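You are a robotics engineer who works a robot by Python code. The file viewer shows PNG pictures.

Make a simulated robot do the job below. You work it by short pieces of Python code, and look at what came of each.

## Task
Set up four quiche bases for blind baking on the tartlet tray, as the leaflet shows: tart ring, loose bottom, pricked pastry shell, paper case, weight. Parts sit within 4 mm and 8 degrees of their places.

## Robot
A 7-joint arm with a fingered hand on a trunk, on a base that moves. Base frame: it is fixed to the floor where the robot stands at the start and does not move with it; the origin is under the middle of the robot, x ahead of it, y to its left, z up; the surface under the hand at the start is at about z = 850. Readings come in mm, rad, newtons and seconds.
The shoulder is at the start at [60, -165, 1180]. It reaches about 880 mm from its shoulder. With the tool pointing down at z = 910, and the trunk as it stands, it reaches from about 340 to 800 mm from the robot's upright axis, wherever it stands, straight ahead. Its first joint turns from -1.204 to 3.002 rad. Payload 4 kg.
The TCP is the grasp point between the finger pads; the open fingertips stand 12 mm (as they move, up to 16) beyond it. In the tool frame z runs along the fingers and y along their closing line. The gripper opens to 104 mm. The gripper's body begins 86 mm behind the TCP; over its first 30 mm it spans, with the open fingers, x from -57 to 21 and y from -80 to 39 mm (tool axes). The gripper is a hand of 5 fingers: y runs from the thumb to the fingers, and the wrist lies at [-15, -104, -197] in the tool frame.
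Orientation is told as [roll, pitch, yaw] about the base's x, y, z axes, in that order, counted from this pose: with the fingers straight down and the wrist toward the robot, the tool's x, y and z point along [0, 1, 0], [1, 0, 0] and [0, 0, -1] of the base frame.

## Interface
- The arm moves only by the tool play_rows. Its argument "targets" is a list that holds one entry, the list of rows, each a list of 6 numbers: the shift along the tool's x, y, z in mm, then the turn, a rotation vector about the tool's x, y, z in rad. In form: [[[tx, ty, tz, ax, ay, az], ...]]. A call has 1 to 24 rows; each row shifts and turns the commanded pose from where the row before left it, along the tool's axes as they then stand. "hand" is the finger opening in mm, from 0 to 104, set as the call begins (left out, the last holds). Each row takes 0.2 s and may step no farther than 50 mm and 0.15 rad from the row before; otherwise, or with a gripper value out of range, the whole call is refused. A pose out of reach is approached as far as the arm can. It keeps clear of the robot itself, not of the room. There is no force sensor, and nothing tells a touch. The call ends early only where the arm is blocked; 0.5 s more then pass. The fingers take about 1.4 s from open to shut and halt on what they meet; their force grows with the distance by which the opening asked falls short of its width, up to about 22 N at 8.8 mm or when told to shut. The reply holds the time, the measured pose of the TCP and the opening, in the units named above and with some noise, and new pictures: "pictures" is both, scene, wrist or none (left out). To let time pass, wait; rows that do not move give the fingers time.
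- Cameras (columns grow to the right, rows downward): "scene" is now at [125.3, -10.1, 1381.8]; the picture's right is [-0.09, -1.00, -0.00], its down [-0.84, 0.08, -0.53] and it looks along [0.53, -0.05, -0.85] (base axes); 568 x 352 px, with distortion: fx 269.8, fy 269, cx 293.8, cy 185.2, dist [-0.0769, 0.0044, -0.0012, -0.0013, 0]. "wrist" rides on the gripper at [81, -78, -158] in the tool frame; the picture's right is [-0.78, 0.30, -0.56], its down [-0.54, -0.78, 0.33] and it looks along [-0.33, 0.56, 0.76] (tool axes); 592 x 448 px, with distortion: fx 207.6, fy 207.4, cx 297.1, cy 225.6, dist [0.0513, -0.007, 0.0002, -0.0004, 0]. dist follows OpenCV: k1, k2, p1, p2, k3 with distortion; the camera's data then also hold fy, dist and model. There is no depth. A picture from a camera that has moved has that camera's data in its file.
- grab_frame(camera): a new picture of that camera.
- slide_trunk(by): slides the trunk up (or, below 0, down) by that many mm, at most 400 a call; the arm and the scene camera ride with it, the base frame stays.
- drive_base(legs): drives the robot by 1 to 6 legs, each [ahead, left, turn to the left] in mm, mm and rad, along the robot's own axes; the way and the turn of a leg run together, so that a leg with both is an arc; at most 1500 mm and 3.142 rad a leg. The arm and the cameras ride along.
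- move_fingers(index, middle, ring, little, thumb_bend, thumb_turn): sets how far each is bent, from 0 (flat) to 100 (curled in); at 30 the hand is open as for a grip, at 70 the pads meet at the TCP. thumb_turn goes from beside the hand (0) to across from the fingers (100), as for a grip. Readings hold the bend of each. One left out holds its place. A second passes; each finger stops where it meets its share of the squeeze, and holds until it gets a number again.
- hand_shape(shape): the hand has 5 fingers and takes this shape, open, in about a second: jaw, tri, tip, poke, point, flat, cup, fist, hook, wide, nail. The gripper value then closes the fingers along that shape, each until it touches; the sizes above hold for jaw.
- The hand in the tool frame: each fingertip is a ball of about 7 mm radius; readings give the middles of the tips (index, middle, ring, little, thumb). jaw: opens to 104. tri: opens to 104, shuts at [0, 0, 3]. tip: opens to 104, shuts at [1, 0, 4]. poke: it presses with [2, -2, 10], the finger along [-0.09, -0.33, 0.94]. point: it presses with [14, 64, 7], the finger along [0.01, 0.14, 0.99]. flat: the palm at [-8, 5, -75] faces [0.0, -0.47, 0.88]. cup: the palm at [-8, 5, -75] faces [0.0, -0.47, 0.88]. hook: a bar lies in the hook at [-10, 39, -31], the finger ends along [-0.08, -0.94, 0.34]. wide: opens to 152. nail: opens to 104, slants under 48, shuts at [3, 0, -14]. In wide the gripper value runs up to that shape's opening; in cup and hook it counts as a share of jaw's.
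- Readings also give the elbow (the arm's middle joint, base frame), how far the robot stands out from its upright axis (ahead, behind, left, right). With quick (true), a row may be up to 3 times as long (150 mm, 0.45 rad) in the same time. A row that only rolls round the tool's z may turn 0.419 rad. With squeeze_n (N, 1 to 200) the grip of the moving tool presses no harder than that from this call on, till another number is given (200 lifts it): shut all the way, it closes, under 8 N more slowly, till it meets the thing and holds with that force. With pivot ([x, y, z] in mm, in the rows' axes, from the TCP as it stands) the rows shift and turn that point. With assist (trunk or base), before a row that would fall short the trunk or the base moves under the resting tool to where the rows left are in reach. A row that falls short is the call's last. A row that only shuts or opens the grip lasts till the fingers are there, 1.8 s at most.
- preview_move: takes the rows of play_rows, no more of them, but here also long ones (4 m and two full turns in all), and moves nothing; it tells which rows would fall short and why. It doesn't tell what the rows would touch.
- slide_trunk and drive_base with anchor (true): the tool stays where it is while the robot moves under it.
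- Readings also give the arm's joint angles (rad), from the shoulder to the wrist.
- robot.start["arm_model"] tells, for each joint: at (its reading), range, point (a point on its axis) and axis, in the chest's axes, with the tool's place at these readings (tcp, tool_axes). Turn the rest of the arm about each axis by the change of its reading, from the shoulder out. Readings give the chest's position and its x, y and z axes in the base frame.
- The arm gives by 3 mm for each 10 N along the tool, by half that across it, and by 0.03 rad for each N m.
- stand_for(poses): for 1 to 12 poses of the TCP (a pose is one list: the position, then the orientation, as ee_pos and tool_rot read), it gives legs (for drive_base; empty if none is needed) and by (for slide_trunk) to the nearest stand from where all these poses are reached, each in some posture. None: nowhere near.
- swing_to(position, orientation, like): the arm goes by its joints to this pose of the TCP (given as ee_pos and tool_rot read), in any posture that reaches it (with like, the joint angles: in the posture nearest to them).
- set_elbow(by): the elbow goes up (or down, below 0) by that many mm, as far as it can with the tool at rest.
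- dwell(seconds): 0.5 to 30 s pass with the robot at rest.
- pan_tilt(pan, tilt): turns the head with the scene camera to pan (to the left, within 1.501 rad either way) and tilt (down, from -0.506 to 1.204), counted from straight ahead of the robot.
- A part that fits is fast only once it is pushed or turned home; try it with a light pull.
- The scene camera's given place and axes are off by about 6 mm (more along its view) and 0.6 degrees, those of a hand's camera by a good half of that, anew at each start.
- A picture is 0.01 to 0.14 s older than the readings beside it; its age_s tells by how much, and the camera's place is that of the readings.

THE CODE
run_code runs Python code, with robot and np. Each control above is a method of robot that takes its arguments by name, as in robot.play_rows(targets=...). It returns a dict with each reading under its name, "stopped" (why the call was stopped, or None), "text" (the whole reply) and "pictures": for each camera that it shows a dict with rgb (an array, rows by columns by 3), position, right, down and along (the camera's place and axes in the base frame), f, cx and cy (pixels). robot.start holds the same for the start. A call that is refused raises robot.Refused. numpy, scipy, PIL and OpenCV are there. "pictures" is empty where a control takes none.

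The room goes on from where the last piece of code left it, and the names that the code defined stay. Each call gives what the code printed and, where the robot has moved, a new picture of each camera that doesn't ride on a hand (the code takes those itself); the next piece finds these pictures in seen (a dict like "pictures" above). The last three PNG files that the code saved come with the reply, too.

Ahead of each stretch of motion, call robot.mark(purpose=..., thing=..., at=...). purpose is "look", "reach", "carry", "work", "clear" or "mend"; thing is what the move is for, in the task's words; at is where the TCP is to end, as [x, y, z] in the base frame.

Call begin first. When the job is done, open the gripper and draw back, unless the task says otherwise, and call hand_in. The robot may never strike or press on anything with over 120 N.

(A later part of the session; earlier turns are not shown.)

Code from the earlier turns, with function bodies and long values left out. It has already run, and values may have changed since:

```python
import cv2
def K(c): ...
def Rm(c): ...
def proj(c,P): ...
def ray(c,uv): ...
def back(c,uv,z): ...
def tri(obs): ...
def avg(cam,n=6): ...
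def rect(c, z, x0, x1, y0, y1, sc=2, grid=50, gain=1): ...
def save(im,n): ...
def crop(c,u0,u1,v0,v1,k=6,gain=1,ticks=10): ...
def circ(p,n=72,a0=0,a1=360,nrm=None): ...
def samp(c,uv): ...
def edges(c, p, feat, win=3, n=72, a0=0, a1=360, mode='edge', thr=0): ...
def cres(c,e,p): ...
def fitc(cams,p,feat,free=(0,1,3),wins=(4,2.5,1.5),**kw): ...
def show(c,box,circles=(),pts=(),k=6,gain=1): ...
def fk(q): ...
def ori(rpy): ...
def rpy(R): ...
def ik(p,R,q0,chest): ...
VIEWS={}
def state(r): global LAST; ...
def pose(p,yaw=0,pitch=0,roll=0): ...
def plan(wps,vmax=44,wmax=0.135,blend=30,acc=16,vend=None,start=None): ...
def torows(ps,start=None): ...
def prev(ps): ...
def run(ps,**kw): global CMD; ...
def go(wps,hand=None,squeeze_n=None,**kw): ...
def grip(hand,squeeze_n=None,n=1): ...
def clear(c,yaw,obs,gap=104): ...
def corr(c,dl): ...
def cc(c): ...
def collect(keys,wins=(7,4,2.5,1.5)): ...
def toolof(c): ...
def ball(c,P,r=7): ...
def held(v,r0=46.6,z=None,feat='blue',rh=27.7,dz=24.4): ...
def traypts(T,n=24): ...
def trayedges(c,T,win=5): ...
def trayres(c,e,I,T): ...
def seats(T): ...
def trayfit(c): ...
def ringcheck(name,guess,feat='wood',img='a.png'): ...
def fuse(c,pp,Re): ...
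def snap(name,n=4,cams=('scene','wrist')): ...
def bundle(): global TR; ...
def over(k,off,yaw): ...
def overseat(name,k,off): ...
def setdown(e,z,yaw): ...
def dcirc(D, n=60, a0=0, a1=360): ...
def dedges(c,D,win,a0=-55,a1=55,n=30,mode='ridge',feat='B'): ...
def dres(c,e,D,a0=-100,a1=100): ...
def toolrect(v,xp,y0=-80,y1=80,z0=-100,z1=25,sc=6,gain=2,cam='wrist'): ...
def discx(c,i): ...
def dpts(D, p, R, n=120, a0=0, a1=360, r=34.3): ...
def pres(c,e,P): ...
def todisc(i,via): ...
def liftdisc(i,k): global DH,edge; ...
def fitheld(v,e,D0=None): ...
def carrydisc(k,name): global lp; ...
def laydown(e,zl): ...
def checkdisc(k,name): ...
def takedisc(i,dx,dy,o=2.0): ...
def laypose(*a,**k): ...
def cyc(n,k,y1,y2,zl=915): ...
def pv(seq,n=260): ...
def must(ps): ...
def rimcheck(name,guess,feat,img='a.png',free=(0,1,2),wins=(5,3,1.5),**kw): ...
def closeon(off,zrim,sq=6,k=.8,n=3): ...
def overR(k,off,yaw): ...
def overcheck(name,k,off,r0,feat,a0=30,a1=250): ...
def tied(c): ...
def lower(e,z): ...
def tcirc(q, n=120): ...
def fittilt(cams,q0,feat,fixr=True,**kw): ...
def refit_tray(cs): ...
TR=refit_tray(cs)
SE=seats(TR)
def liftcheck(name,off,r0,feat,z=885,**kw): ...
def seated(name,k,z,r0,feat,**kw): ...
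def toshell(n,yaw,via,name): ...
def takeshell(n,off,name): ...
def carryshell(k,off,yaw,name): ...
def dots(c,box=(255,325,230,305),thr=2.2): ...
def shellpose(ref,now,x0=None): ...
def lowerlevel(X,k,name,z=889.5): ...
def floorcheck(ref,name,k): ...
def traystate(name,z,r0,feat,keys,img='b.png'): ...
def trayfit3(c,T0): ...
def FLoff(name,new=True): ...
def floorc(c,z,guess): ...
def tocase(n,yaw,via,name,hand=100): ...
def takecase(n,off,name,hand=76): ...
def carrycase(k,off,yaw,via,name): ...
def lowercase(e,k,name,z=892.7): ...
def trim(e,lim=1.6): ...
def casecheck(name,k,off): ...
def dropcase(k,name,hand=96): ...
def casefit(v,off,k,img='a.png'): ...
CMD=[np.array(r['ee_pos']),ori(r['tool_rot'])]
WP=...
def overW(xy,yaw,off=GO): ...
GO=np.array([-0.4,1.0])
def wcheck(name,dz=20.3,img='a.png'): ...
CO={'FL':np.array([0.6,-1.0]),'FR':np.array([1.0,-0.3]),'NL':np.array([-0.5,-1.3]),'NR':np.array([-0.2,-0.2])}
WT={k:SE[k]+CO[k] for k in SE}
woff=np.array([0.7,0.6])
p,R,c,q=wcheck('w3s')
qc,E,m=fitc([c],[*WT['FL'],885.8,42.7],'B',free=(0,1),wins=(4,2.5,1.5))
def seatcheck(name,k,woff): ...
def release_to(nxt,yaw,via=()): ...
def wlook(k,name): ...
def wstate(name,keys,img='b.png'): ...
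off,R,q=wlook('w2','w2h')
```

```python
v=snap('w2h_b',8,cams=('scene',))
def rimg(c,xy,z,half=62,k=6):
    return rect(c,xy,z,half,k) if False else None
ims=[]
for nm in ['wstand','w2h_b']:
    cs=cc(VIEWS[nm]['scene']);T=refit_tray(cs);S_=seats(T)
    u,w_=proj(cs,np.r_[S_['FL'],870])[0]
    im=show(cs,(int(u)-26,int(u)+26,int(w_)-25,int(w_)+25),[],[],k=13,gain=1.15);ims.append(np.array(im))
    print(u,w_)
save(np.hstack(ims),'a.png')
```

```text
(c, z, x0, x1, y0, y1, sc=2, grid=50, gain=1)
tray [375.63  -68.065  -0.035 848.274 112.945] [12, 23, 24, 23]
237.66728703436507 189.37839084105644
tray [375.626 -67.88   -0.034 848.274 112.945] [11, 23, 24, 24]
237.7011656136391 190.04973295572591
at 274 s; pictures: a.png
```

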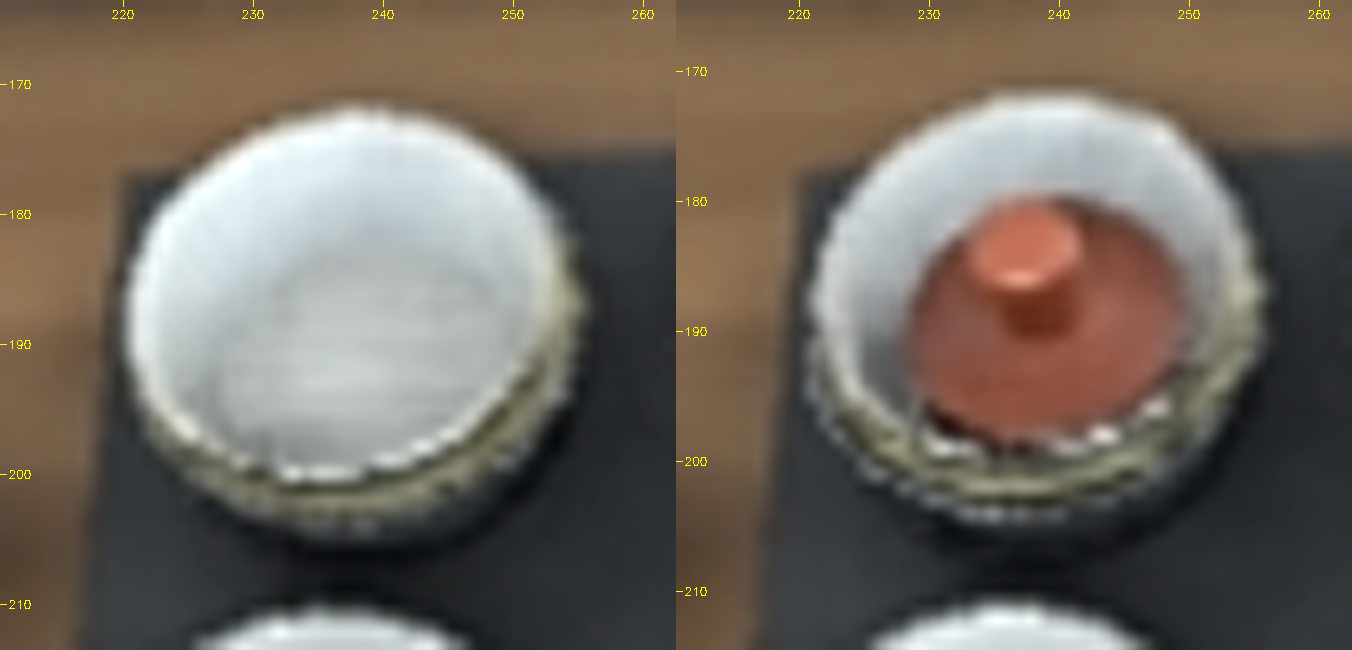

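```python
cs=cc(VIEWS['w2h_b']['scene']);T=refit_tray(cs);S_=seats(T)
for z in (897,898.5,900):
    P=back(cs,np.array([[237.4,183.4]]),z)[0];print(z,(P[:2]-S_['FL']).round(1))
ims=[]
for nm in ['wstand','w2h_b']:
    c_=cc(VIEWS[nm]['scene'])
    x,y=S_['FL']
    row=[]
    for z,rr in [(898.5,10.5),(885.8,42.9),(868,28.8)]:
        im=rect(c_,z,x-55,x+55,y-55,y+55,sc=4,grid=0,gain=1.15).copy()
        cv2.circle(im,(220,220),int(rr*4),(0,255,255),1);cv2.drawMarker(im,(220,220),(0,255,255),cv2.MARKER_CROSS,9,1)
        row.append(im)
    ims.append(np.hstack(row))
save(np.vstack(ims),'a.png')
```

```text
tray [375.626 -67.88   -0.034 848.274 112.945] [11, 23, 24, 24]
(c, uv, z)
897 [ 3.7 -4. ]
898.5 [ 2.8 -4.3]
900 [ 1.8 -4.6]
at 274 s; pictures: a.png
```

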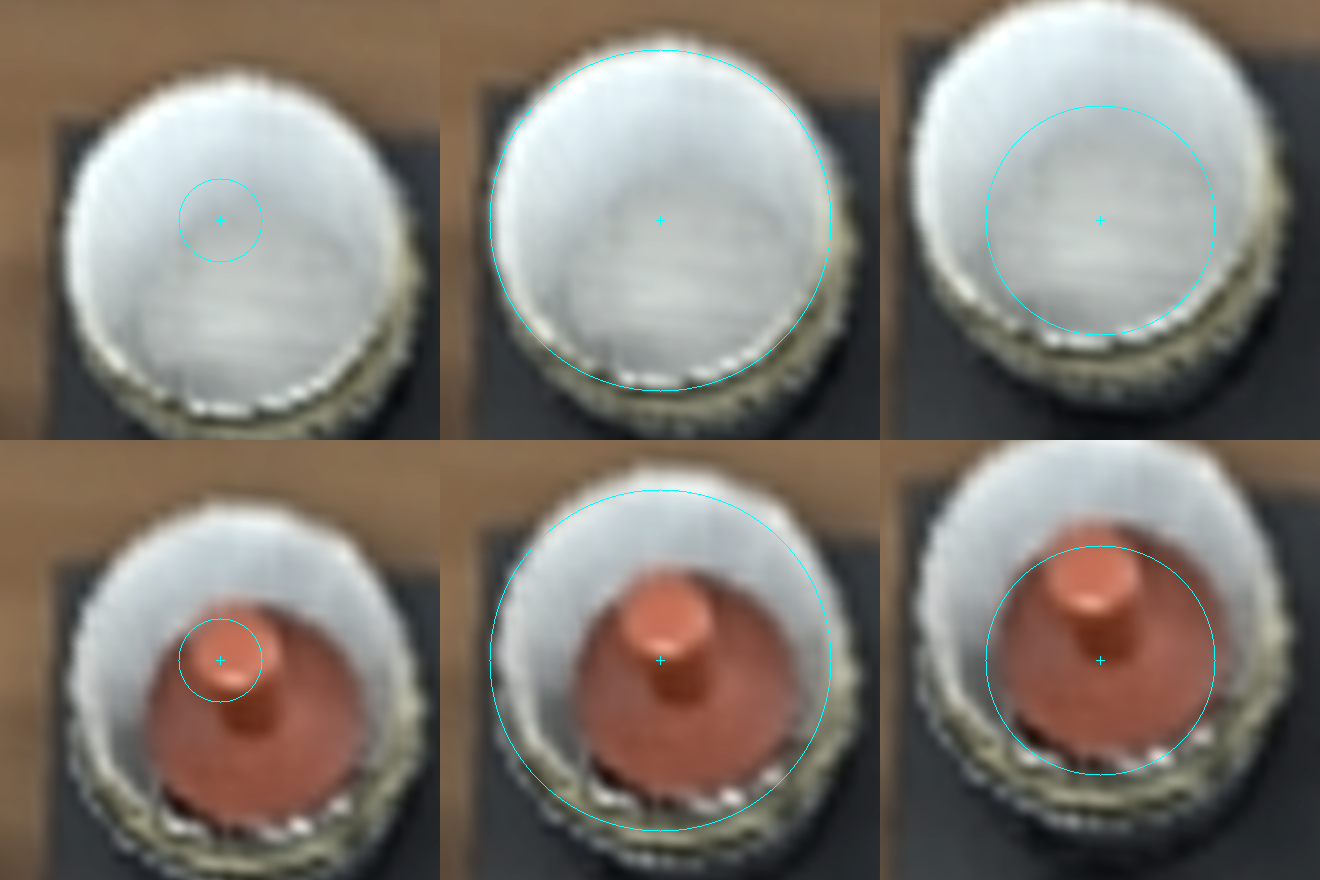

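```python
GO=np.array([0.2,2.6])
def wdown(off,R,z=879.5,gain=0.9):
    d=(R@np.r_[off[:2]-GO,0])[:2]*gain
    pp=CMD[0].copy();pp[:2]+=d;m_=pp.copy();m_[2]=z+17;pp[2]=z
    go([(m_,CMD[1]),(pp,CMD[1])],vmax=14,acc=8,vend=5,blend=8)
wdown(off,R)
off,R,q=wlook('w2','w2d')
```

```text
t 274.7 pos [ 509.3 -456.4  878.6] rpy [  0.1  -0.1 -14.9] gap 37.6 q [ 1.38  1.08 -1.94  1.62 -2.46  0.72 -1.8 ] elbow [ 163. -574. 1246.] stopped None
   err [ 0.7 -0.2 -0.9] [ 0.08 -0.14  0.1 ]
[ 511.3 -455.5  858.    28.8] 0.24 in tool [ 0.5  2.1 21. ] p [ 509.1 -455.5  879. ]
at 275 s; pictures: scene, a.png
```

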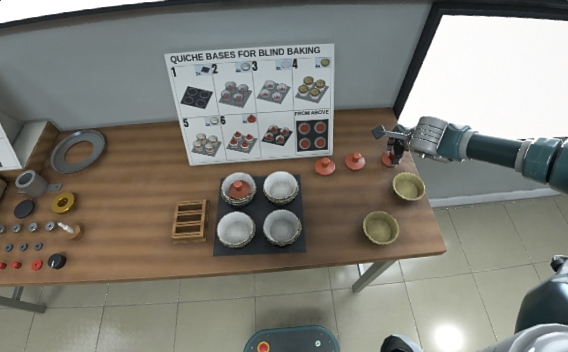

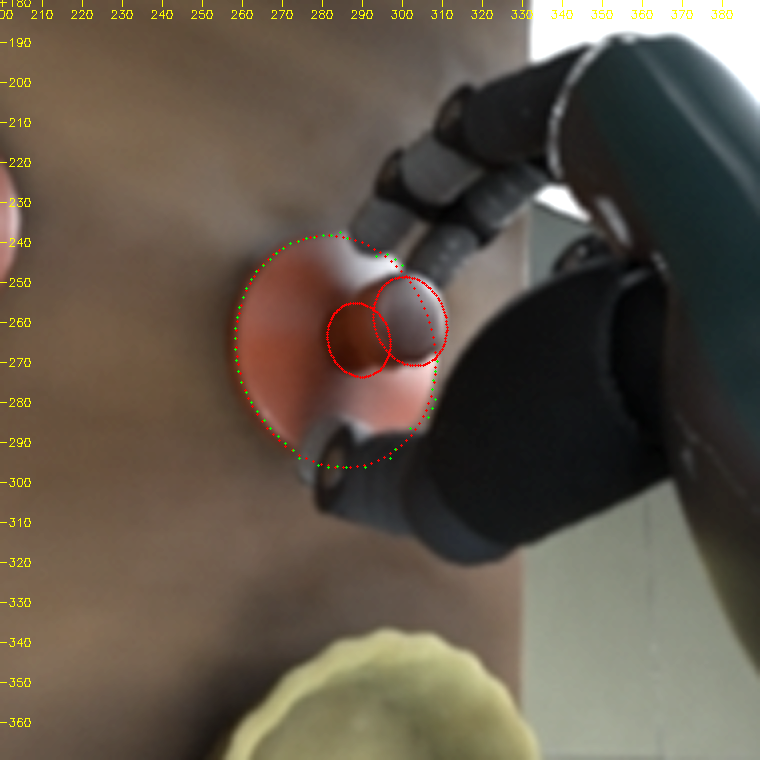

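```python
r=grip(8,squeeze_n=8,n=1)
off,R,q=wlook('w2','w2g')
```

```text
t 276.0 pos [ 509.3 -456.6  878.7] rpy [  0.1  -0.1 -15. ] gap 16.0 q [ 1.38  1.08 -1.94  1.62 -2.46  0.72 -1.8 ] elbow [ 161. -574. 1244.] stopped None
   err [ 0.7 -0.4 -0.8] [ 0.08 -0.14 -0.01]
   tips [[8.9, 13.4, 4.5], [-9.1, 13.7, 2.7], [-25.3, -6.9, -60.7], [-35.7, -7.4, -67.1], [-0.4, -14.2, 1.9]] bend [65.0, 65.0, 99.0, 100.0, 64.0, 100.0]
[ 510.8 -455.5  858.    28.8] 0.36 in tool [ 0.6  1.5 21.1] p [ 509.1 -455.7  879.1]
at 276 s; pictures: scene, a.png
```

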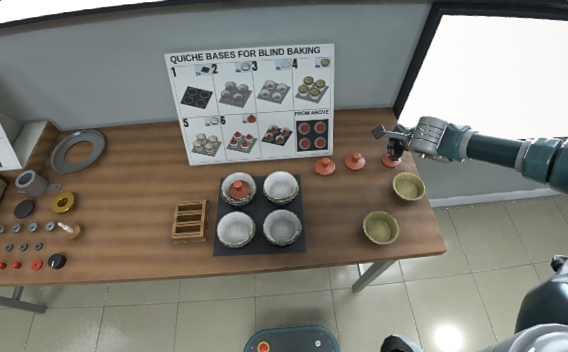

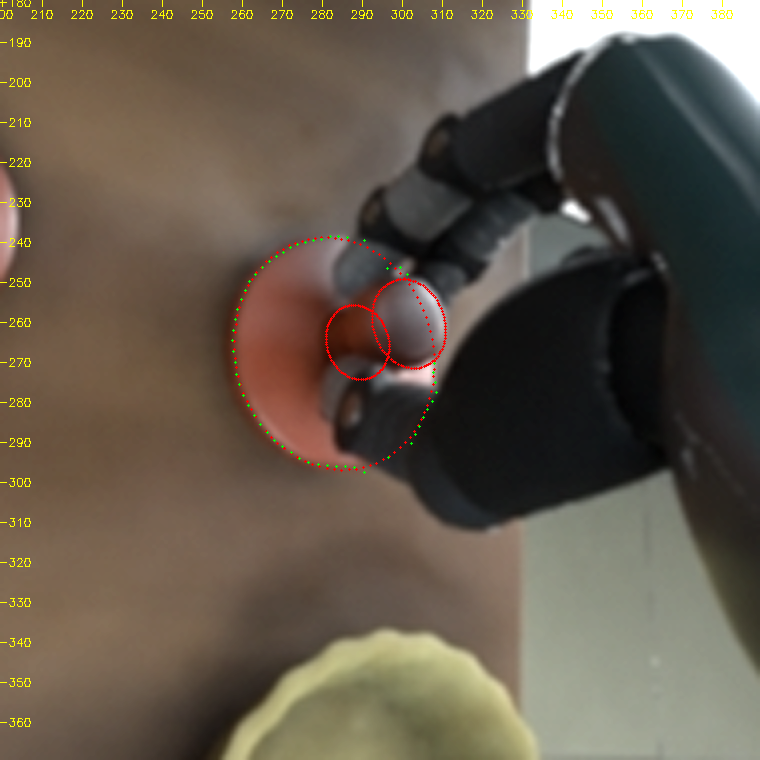

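```python
def wcarry(k,yaw,woff,via=(),zt=912):
    robot.mark(purpose='carry',thing='weight',at=[*SE[k],889.5])
    p0=CMD[0].copy();t=overW(WT[k],yaw,woff)
    ps=plan([(np.r_[p0[:2],915],CMD[1])]+[pose(x[:3],x[3] if len(x)>3 else yaw) for x in via]+[pose([*t,945],yaw),pose([*t,zt],yaw)],vmax=44,acc=8,vend=6,blend=20)
    must(ps);return run(ps)
woff=np.array([0.6,1.4])
WT={k:SE[k]+CO[k]*0.5 for k in SE}
r=wcarry('FR',-15,woff,via=[(490,-425,945),(445,-250,950)])
ew,ec=seatcheck('w2o','FR',woff)
```

```text
15 every row is in reach
t 279.4 pos [ 429.5 -127.2  909.7] rpy [  0.1   0.  -14.9] gap 14.6 q [ 1.37  0.45 -1.89  1.94 -2.52  1.47 -1.2 ] elbow [ 296. -416. 1214.] stopped None
   err [ 0.5 -0.8 -2.3] [ 0.11 -0.03  0.1 ]
free z [ 430.9 -124.7  890.3   28.8] 0.25 tool [ 1.5  1.1 19.6] | fixed z [ 431.1 -125.   889.6   28.8] tool [ 1.3  1.3 20.3] | tilt [ 431.  -125.   890.5] [ 0.002 -0.04 ] 0.21 p [ 429.5 -126.   909.9]
tray shift [ 0.1 -1.4] [12, 12, 0, 7] case-seat [ 1.1 -0.3] 0.29 weight-seat fit [0.9 2.4] hand [0.8 1.7] tips [[8.9, 13.4, 4.5], [-9.1, 13.7, 2.7], [-23.9, -3.7, -66.5], [-37.5, -5.6, -70.1], [-0.3, -14.1, 2.7]]
at 279 s; pictures: scene, a.png
```

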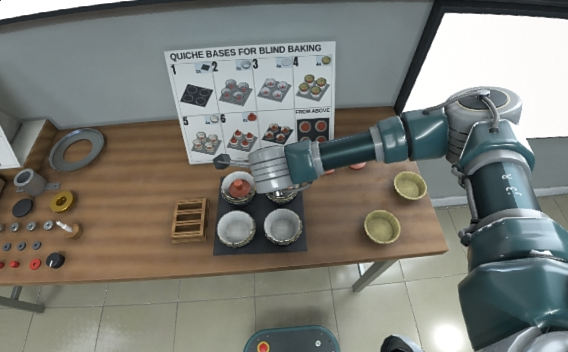

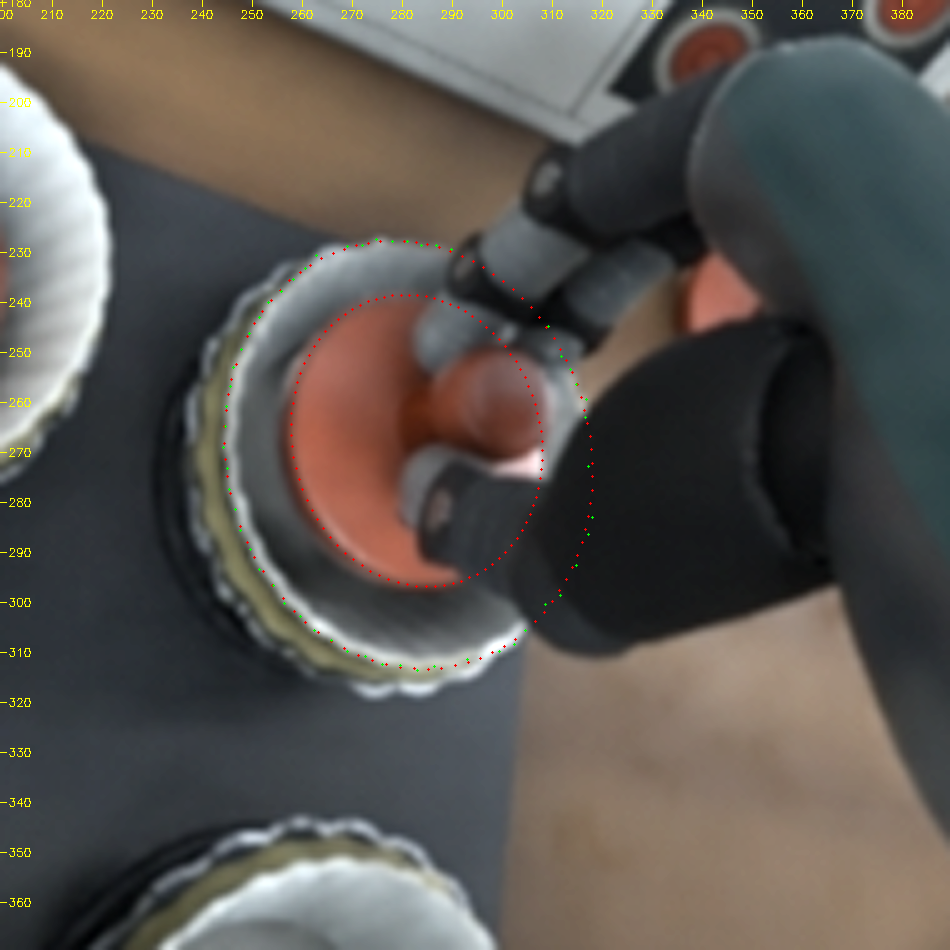

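```python
def wlower(e,z=889.7):
    pp=CMD[0].copy();pp[:2]-=e;m_=pp.copy();m_[2]=z+14;pp[2]=z
    go([(m_,CMD[1]),(pp,CMD[1])],vmax=9,acc=6,vend=3,blend=4)
wlower(np.array([1.2,1.6]))
ew,ec=seatcheck('w2s','FR',woff)
def wristseat(name,k,img='b.png'):
    p,R,c=held(VIEWS[name]);ts,n=trayfit(c);s=SE[k]+ts
    qc,E,m=fitc([c],[*s,885.8,42.7],'B',free=(0,1,2),wins=(7,4,2.5,1.5))
    qw,E2,m2=fitc([c],[*qc[:2],868,28.8],'wt',free=(0,1),wins=(5,2.5,1.5))
    print(k,'ts',ts.round(1),'case',(qc[:2]-s).round(1),qc[2].round(1),m.round(2),'weight',(qw[:2]-s).round(1),m2.round(2))
    u,w_=proj(c,np.r_[s,875])[0].astype(int)
    save(show(c,(max(u-95,0),u+95,max(w_-75,0),min(w_+75,447)),[qc,qw,np.r_[qw[:2],898,10.3]],[],k=5,gain=1.2),img)
    return qc,qw,ts
wristseat('w2o','FL');wristseat('w2s','FL')
```

```text
t 280.5 pos [ 427.9 -128.   890.7] rpy [  0.1  -0.1 -14.9] gap 14.6 q [ 1.34  0.45 -1.91  1.91 -2.57  1.45 -1.18] elbow [ 295. -414. 1202.] stopped None
   err [ 0.1 -0.   1. ] [ 0.08 -0.14  0.1 ]
free z [ 428.8 -125.7  873.5   28.8] 0.35 tool [ 2.   0.7 16.9] | fixed z [ 429.4 -127.2  870.1   28.8] tool [ 0.7  1.7 20.3] | tilt [ 429.8 -127.8  870.3] [ 0.065 -0.05 ] 0.33 p [ 427.5 -127.5  890.4]
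tray shift [-0.1 -1.5] [9, 11, 0, 7] case-seat [ 1.5 -0.6] 0.35 weight-seat fit [-0.6  0.3] hand [-0.9  0.2] tips [[8.9, 13.4, 4.5], [-9.1, 13.7, 2.7], [-23.9, -3.7, -66.5], [-37.5, -5.6, -70.1], [-0.3, -14.1, 2.7]]
FL ts [ 0.1 -1.4] case [ 3.9 -2.6] 885.0 0.2 weight [ 3.9 -2.7] 0.58
FL ts [-0.1 -1.5] case [ 3.9 -2.8] 885.7 0.2 weight [ 2.9 -3.3] 0.48
at 281 s; pictures: scene, a.png, b.png
```

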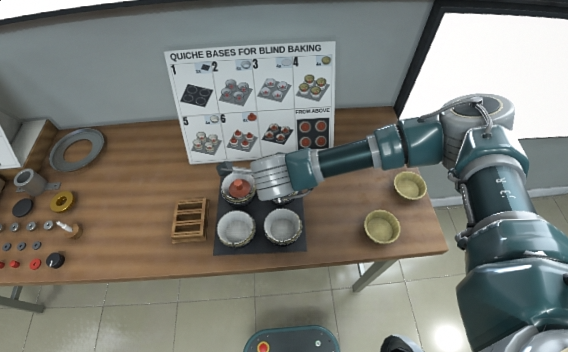

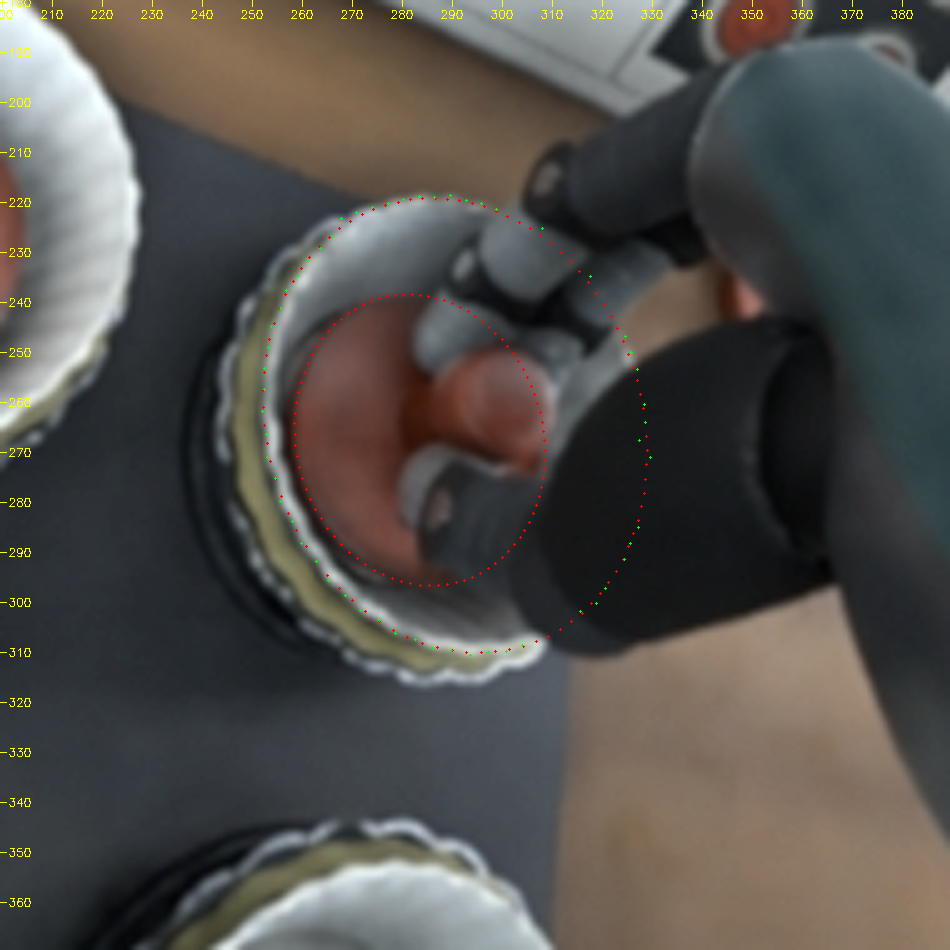

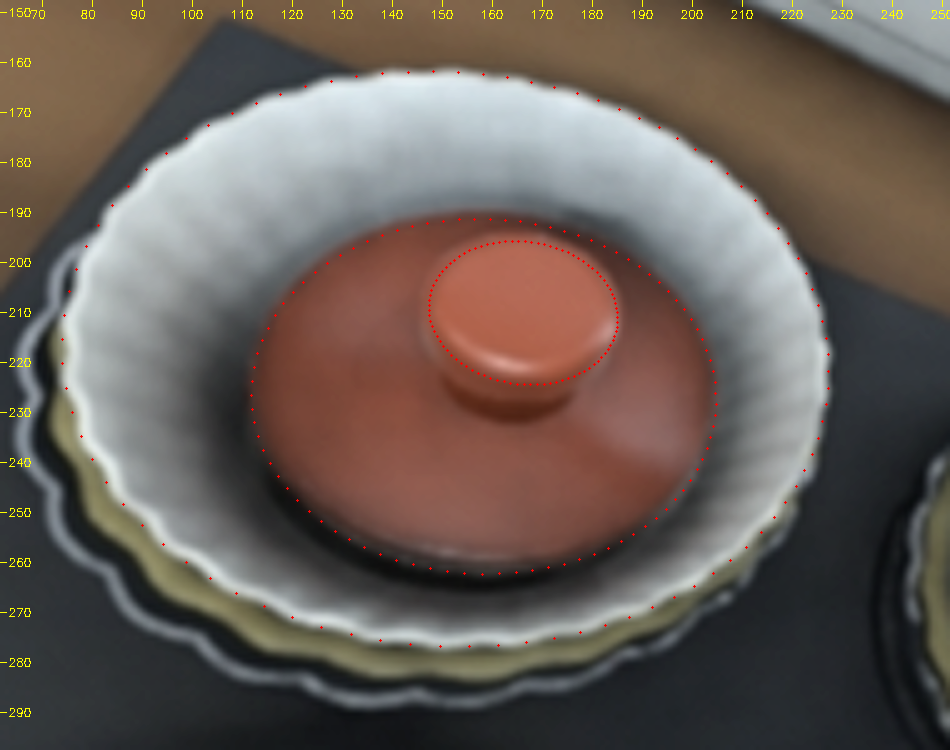

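```python
robot.mark(purpose='clear',thing='weight',at=[*CMD[0][:2],925])
grip(42,n=1)
ew,ec=seatcheck('w2r','FR',woff)
```

```text
t 282.4 pos [ 428.4 -126.9  890.5] rpy [  0.1  -0.3 -15. ] gap 39.5 q [ 1.34  0.44 -1.91  1.91 -2.57  1.45 -1.18] elbow [ 295. -414. 1202.] stopped None
   err [0.6 1.1 0.8] [-0.02 -0.29  0.05]
   tips [[9.6, 28.4, 3.5], [-9.1, 26.4, 3.3], [-25.4, -6.9, -54.2], [-36.7, -8.0, -62.0], [0.1, -27.3, 3.4]] bend [54.0, 55.0, 95.0, 96.0, 56.0, 100.0]
free z [ 425.4 -123.5  875.1   28.8] 0.4 tool [ 2.5 -4.5 15.8] | fixed z [ 427.1 -125.1  870.6   28.8] tool [ 1.4 -2.5 20.3] | tilt [ 424.8 -122.7  876.4] [-0.024  0.031] 0.42 p [ 429.1 -127.1  890.9]
tray shift [-0.2 -1. ] [10, 11, 0, 5] case-seat [ 3.2 -2.6] 0.26 weight-seat fit [-2.8  1.9] hand [0.9 0.1] tips [[9.6, 28.4, 3.5], [-9.1, 26.4, 3.3], [-25.4, -6.9, -54.2], [-36.7, -8.0, -62.0], [0.1, -27.3, 3.4]]
at 283 s; pictures: scene, a.png
```

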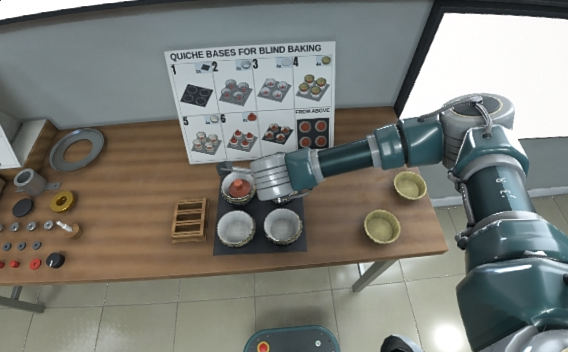

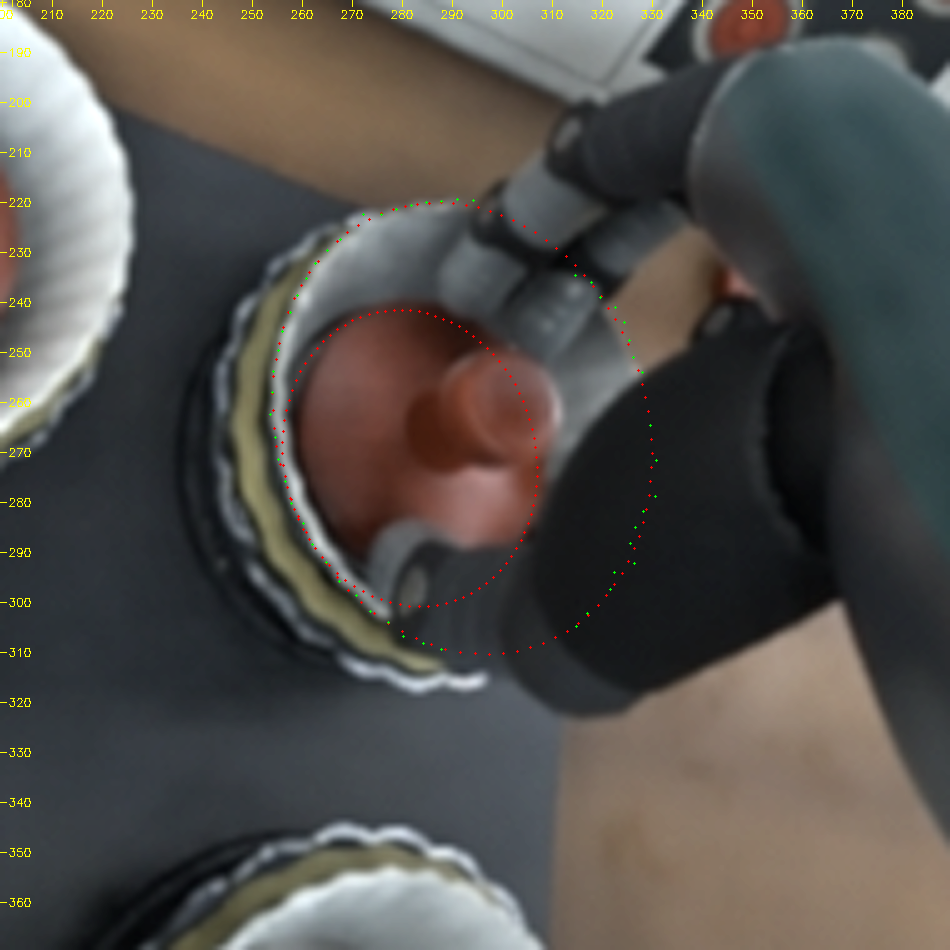

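```python
ims=[]
for nm in ['w2s','w2r']:
    p_,R_,c_=held(VIEWS[nm]);ts,_=trayfit(c_);x,y=SE['FR']+ts
    row=[]
    for z,rr in [(898.5,10.5),(885.8,42.7),(874,46.6)]:
        im=rect(c_,z,x-58,x+58,y-58,y+58,sc=4,grid=0,gain=1.6).copy()
        cv2.circle(im,(232,232),int(rr*4),(0,255,255),1);cv2.drawMarker(im,(232,232),(0,255,255),cv2.MARKER_CROSS,9,1)
        row.append(im)
    ims.append(np.hstack(row))
save(np.vstack(ims),'a.png')
ims=[np.array(show(held(VIEWS[nm])[2],(228,348,195,330),[],[],k=6,gain=1.7)) for nm in ['w2s','w2r']]
save(np.hstack(ims),'b.png')
ims=[np.array(show(cc(VIEWS[nm]['scene']),(250,310,160,215),[],[],k=11,gain=1.3)) for nm in ['w2s','w2r']]
save(np.hstack(ims),'c.png')
```

```text
Traceback (most recent call last):
  File "code131", line 10, in <module>
    save(np.vstack(ims),'a.png')
         ~~~~~~~~~^^^^^
ValueError: all the input array dimensions except for the concatenation axis must match exactly, but along dimension 1, the array at index 0 has size 1389 and the array at index 1 has size 1392
at 283 s; pictures: none, as the robot has not moved
```

```python
ims=[]
for nm in ['w2s','w2r']:
    p_,R_,c_=held(VIEWS[nm]);ts,_=trayfit(c_);x,y=SE['FR']+ts
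    row=[]
    for z,rr in [(898.5,10.5),(885.8,42.7),(874,46.6)]:
        im=rect(c_,z,x-58,x+58,y-58,y+58,sc=4,grid=0,gain=1.6)[:462,:462].copy()
        cv2.circle(im,(232,232),int(rr*4),(0,255,255),1);cv2.drawMarker(im,(232,232),(0,255,255),cv2.MARKER_CROSS,9,1)
        row.append(im)
    ims.append(np.hstack(row))
save(np.vstack(ims),'a.png')
ims=[np.array(show(held(VIEWS[nm])[2],(228,348,195,330),[],[],k=6,gain=1.7)) for nm in ['w2s','w2r']]
save(np.hstack(ims),'b.png')
ims=[np.array(show(cc(VIEWS[nm]['scene']),(250,310,160,215),[],[],k=11,gain=1.3)) for nm in ['w2s','w2r']]
save(np.hstack(ims),'c.png')
```

```text
at 283 s; pictures: a.png, b.png, c.png
```

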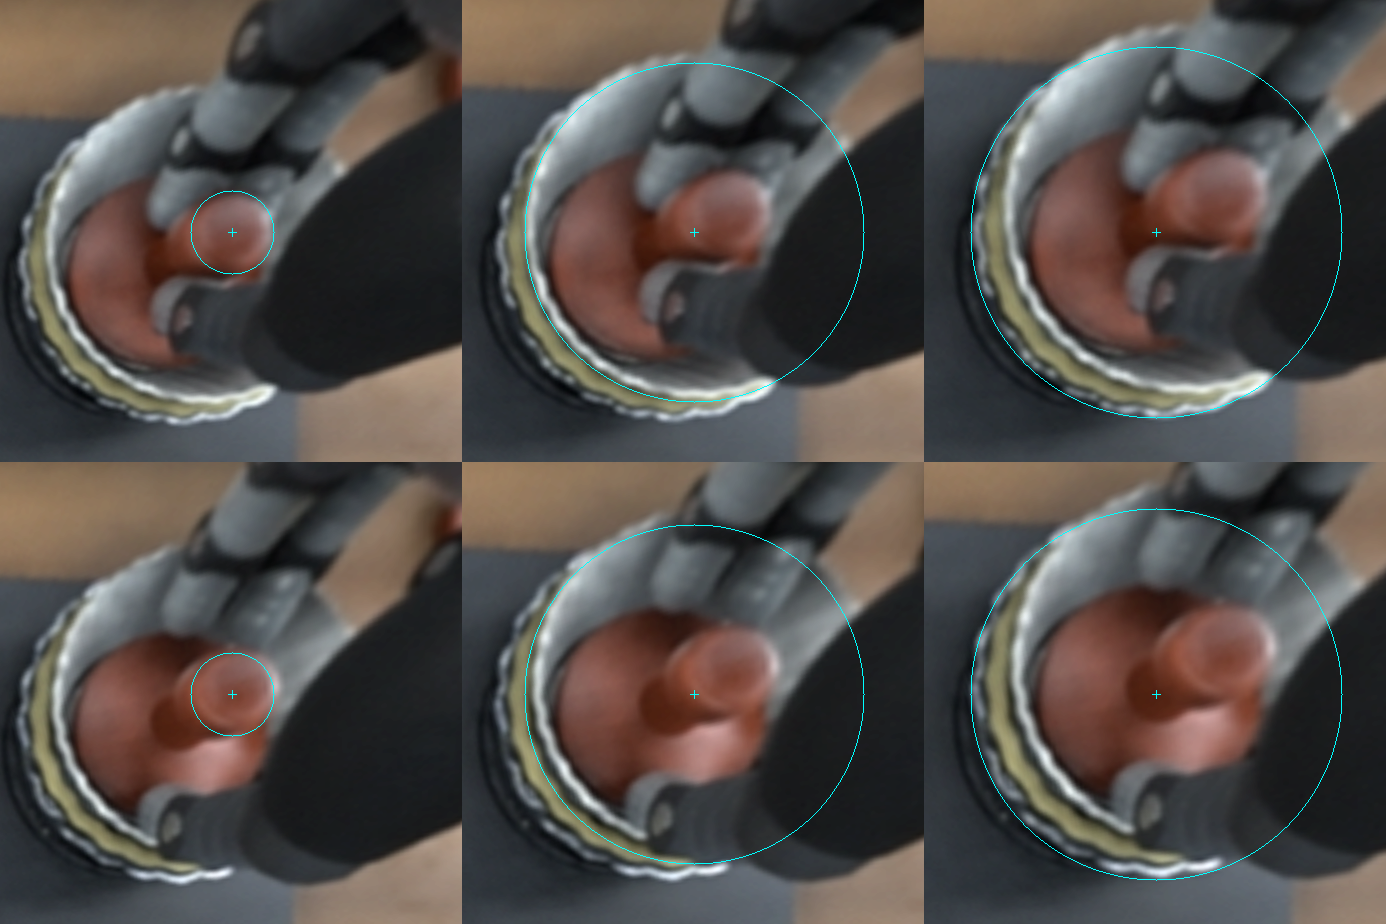

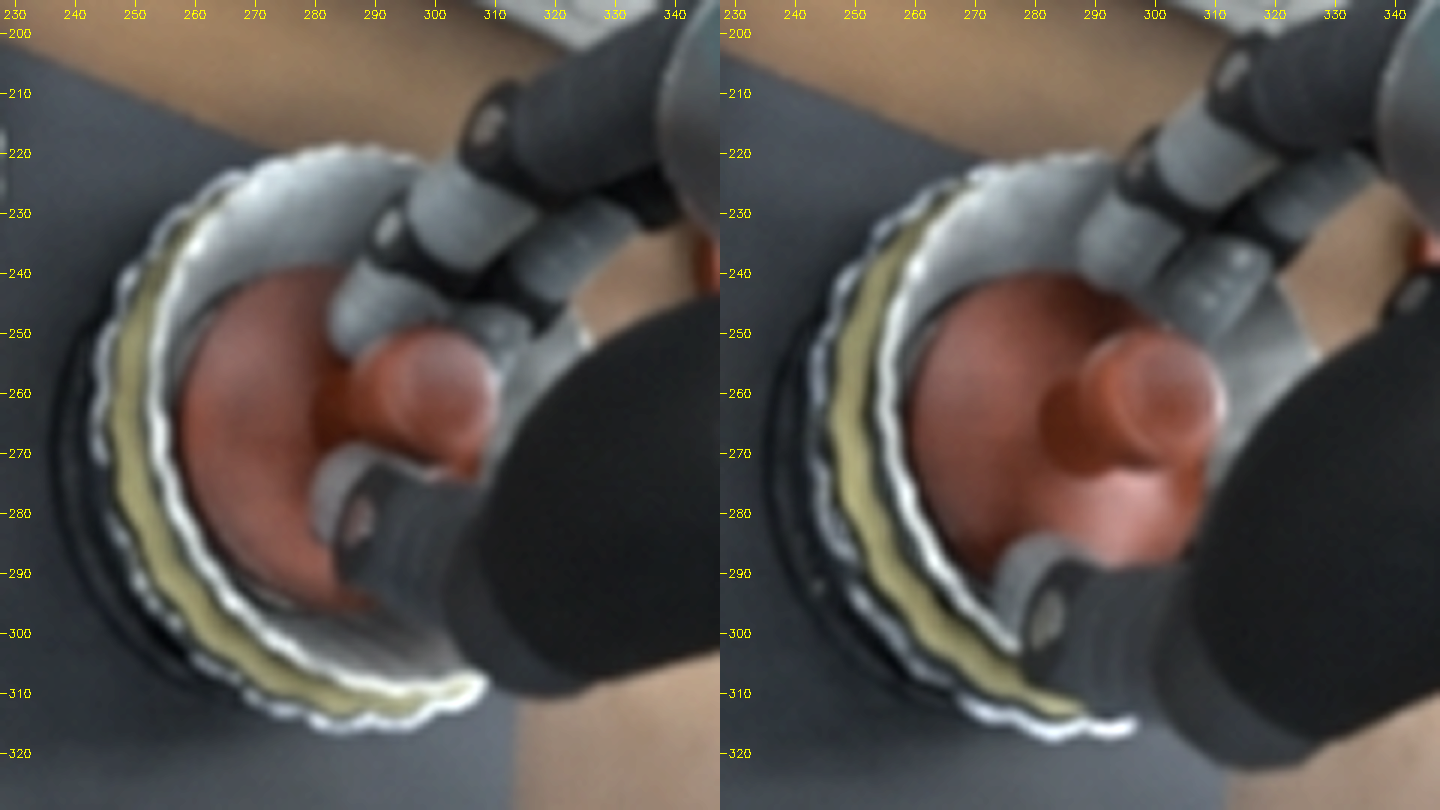

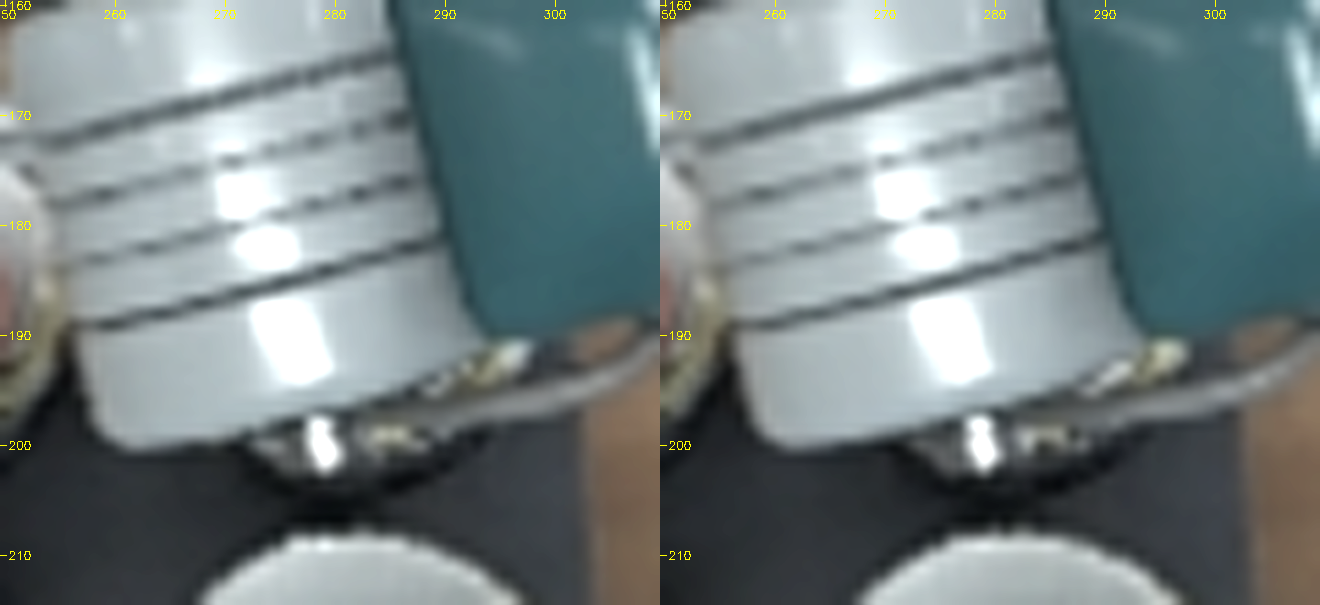

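```python
def sideview(nm,x0,gain=1.6,sc=7):
    p_,R_,c_=held(VIEWS[nm])
    Y,Z=np.meshgrid(np.arange(-60,70,1/sc),np.arange(-50,35,1/sc))
    P=p_+np.stack([np.full(Y.size,x0),Y.ravel(),Z.ravel()],1)@R_.T
    uv=proj(c_,P).astype(np.float32)
    im=cv2.remap(np.asarray(c_['rgb']),uv[:,0].reshape(Y.shape),uv[:,1].reshape(Y.shape),cv2.INTER_CUBIC)
    im=np.clip(im.astype(float)*gain,0,255).astype(np.uint8).copy()
    for y in range(-60,70,10):
        for z in range(-50,35,10): cv2.drawMarker(im,(int((y+60)*sc),int((z+50)*sc)),(0,255,255),cv2.MARKER_CROSS,5,1)
        cv2.putText(im,str(y),(int((y+60)*sc)-8,12),0,.4,(255,255,0),1)
    for z in range(-50,35,10): cv2.putText(im,str(z),(2,int((z+50)*sc)+4),0,.4,(255,255,0),1)
    return im
save(sideview('w3h',8.5),'a.png');save(sideview('w3h',-9),'b.png');save(sideview('w2r',-9),'c.png')
```

```text
at 283 s; pictures: a.png, b.png, c.png
```

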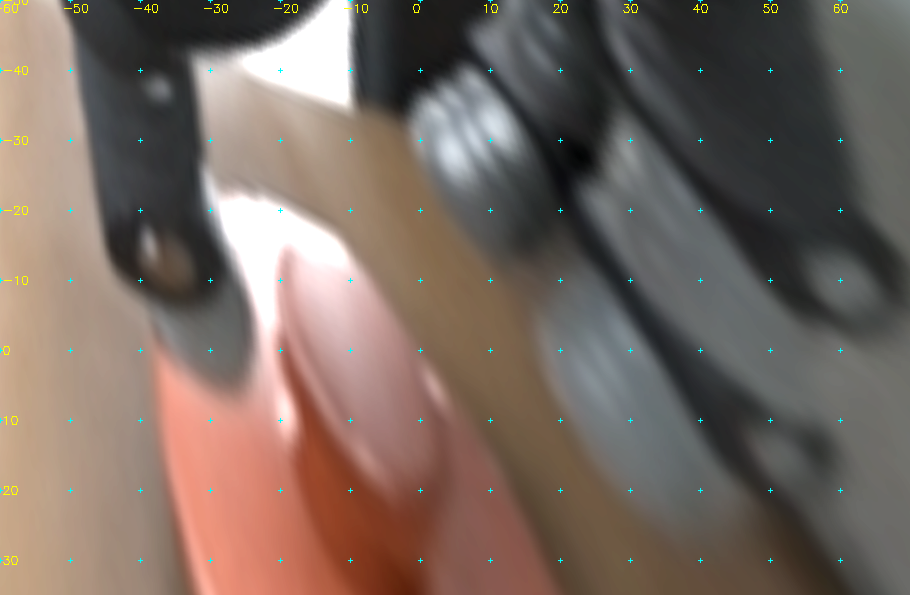

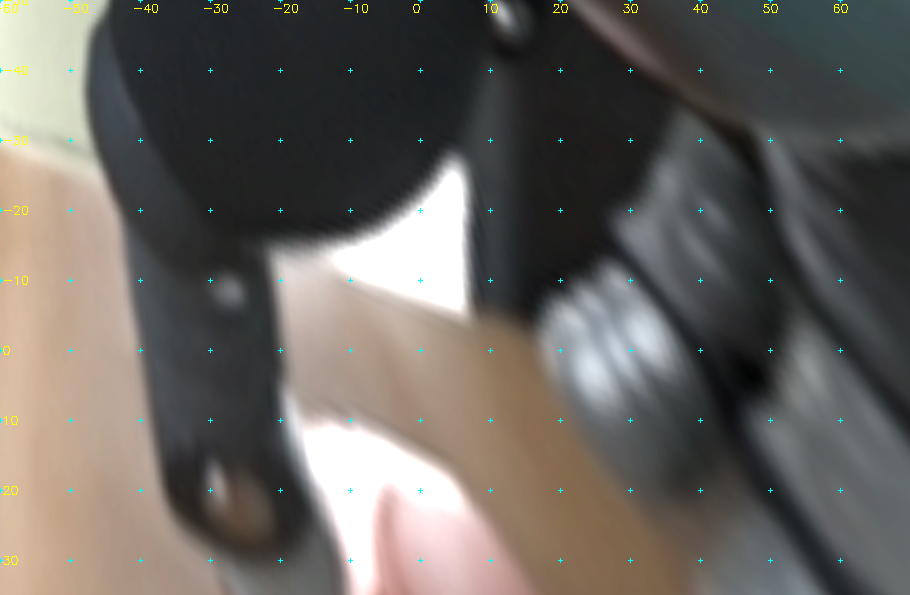

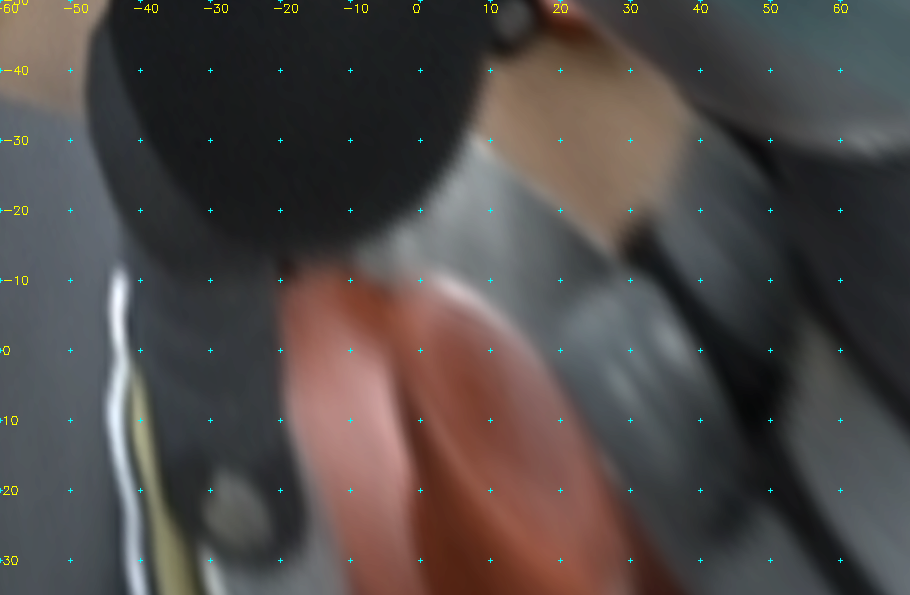

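```python
def ontool(nm,uv,x0):
    p_,R_,c_=held(VIEWS[nm])
    a=back(c_,np.array([uv],float),800)[0];b=back(c_,np.array([uv],float),900)[0]
    a=R_.T@(a-p_);b=R_.T@(b-p_);t=(x0-a[0])/(b[0]-a[0]);return (a+t*(b-a)).round(1)
for nm,pts in [('w3h',{'tip':(294.5,238),'dip':(298,222.5),'pip':(313.5,207)}),('w2s',{'tip':(289,247.5),'dip':(292.5,233.5),'pip':(308.8,215.5)}),('w2r',{'tip':(294,237.5),'dip':(297.5,222),'pip':(313.2,206.5)})]:
    for k,uv in pts.items():
        print(nm,k,[ontool(nm,uv,x) for x in ((8.5,) if k=='tip' else (15,17,19))])
```

```text
w3h tip [array([ 8.5, 26.5,  6.3])]
w3h dip [array([15. , 38.2, -2.8]), array([17. , 34.7, -7.4]), array([ 19. ,  31.2, -12.1])]
w3h pip [array([ 15. ,  47.8, -23.8]), array([ 17. ,  44. , -27.9]), array([ 19. ,  40.2, -31.9])]
w2s tip [array([ 8.5, 16.4, 10.6])]
w2s dip [array([15. , 25.5, -0. ]), array([17. , 22.4, -4.8]), array([19. , 19.3, -9.5])]
w2s pip [array([ 15. ,  38.7, -20.5]), array([ 17. ,  35.2, -24.6]), array([ 19. ,  31.7, -28.8])]
w2r tip [array([ 8.5, 27.7,  7.9])]
w2r dip [array([15. , 39.6, -1.1]), array([17. , 36.1, -5.8]), array([ 19. ,  32.5, -10.6])]
w2r pip [array([ 15. ,  49. , -22.9]), array([ 17. ,  45.2, -26.9]), array([ 19. ,  41.3, -31. ])]
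at 283 s; pictures: none, as the robot has not moved
```

```python
robot.mark(purpose='mend',thing='weight',at=[CMD[0][0]-3.4,CMD[0][1]+2.6,889.2])
grip(10,squeeze_n=5,n=1)
ew,ec=seatcheck('w2g2','FR',np.array([0.6,1.6]))
```

```text
t 283.5 pos [ 428.4 -128.5  889.1] rpy [  0.   -0.1 -15. ] gap 18.0 q [ 1.34  0.44 -1.92  1.91 -2.57  1.45 -1.18] elbow [ 296. -413. 1199.] stopped None
   err [ 0.6 -0.5 -0.6] [-0.03 -0.11 -0.01]
   tips [[9.1, 15.5, 3.7], [-8.9, 16.0, 3.6], [-25.4, -6.9, -55.9], [-36.7, -8.0, -62.0], [-0.1, -16.2, 3.0]] bend [63.0, 64.0, 95.0, 96.0, 63.0, 100.0]
free z [ 428.  -126.2  866.9   28.8] 0.34 tool [ 0.8 -1.4 22.6] | fixed z [ 427.  -125.4  869.2   28.8] tool [ 1.4 -2.5 20.3] | tilt [ 428.9 -127.1  864.8] [-0.028 -0.068] 0.43 p [ 429.1 -127.4  889.5]
tray shift [ 1.7 -1. ] [10, 11, 0, 5] case-seat [ 0.9 -2.6] 0.34 weight-seat fit [-4.7  1.6] hand [-0.9 -0.2] tips [[9.1, 15.5, 3.7], [-8.9, 16.0, 3.6], [-25.4, -6.9, -55.9], [-36.7, -8.0, -62.0], [-0.1, -16.2, 3.0]]
at 283 s; pictures: scene, a.png
```

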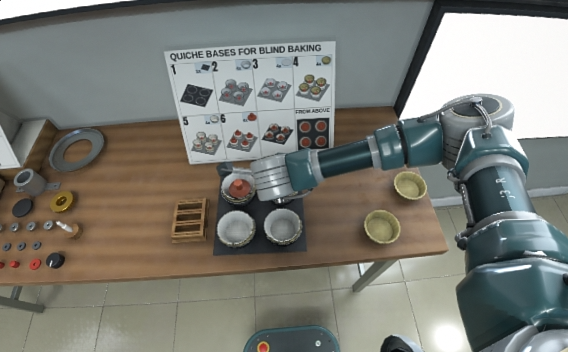

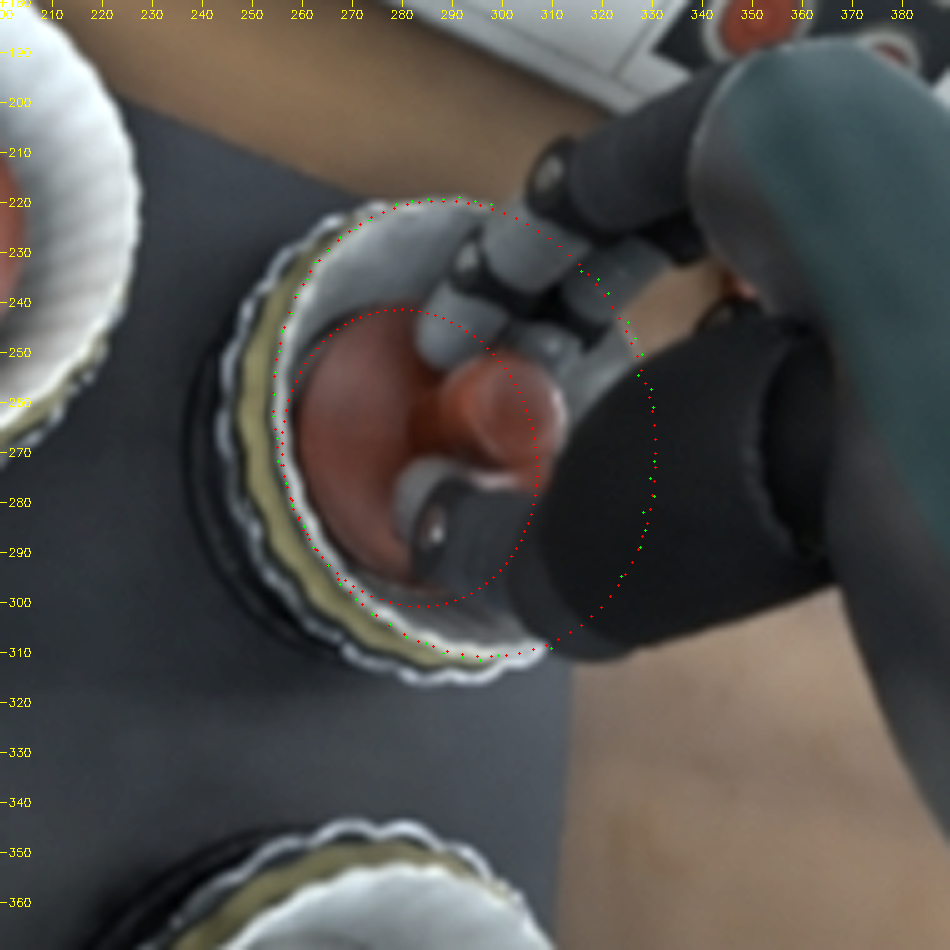

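```python
def panel(nms,k,img='a.png',gain=1.6,zs=[(898.5,10.5),(885.8,42.7),(868,28.8),(874,46.6)]):
    ims=[]
    for nm in nms:
        p_,R_,c_=held(VIEWS[nm]);ts,_=trayfit(c_);x,y=SE[k]+ts
        row=[]
        for z,rr in zs:
            im=rect(c_,z,x-53,x+53,y-53,y+53,sc=4,grid=0,gain=gain)[:422,:422].copy()
            for a in np.radians(np.arange(0,360,6)): cv2.circle(im,(int(round(212+rr*4*np.cos(a))),int(round(212+rr*4*np.sin(a)))),1,(0,255,255),-1)
            cv2.drawMarker(im,(212,212),(0,255,255),cv2.MARKER_CROSS,9,1)
            row.append(im)
        ims.append(np.hstack(row))
    save(np.vstack(ims),img)
panel(['w2s','w2r','w2g2'],'FR')
```

```text
at 283 s; pictures: a.png
```

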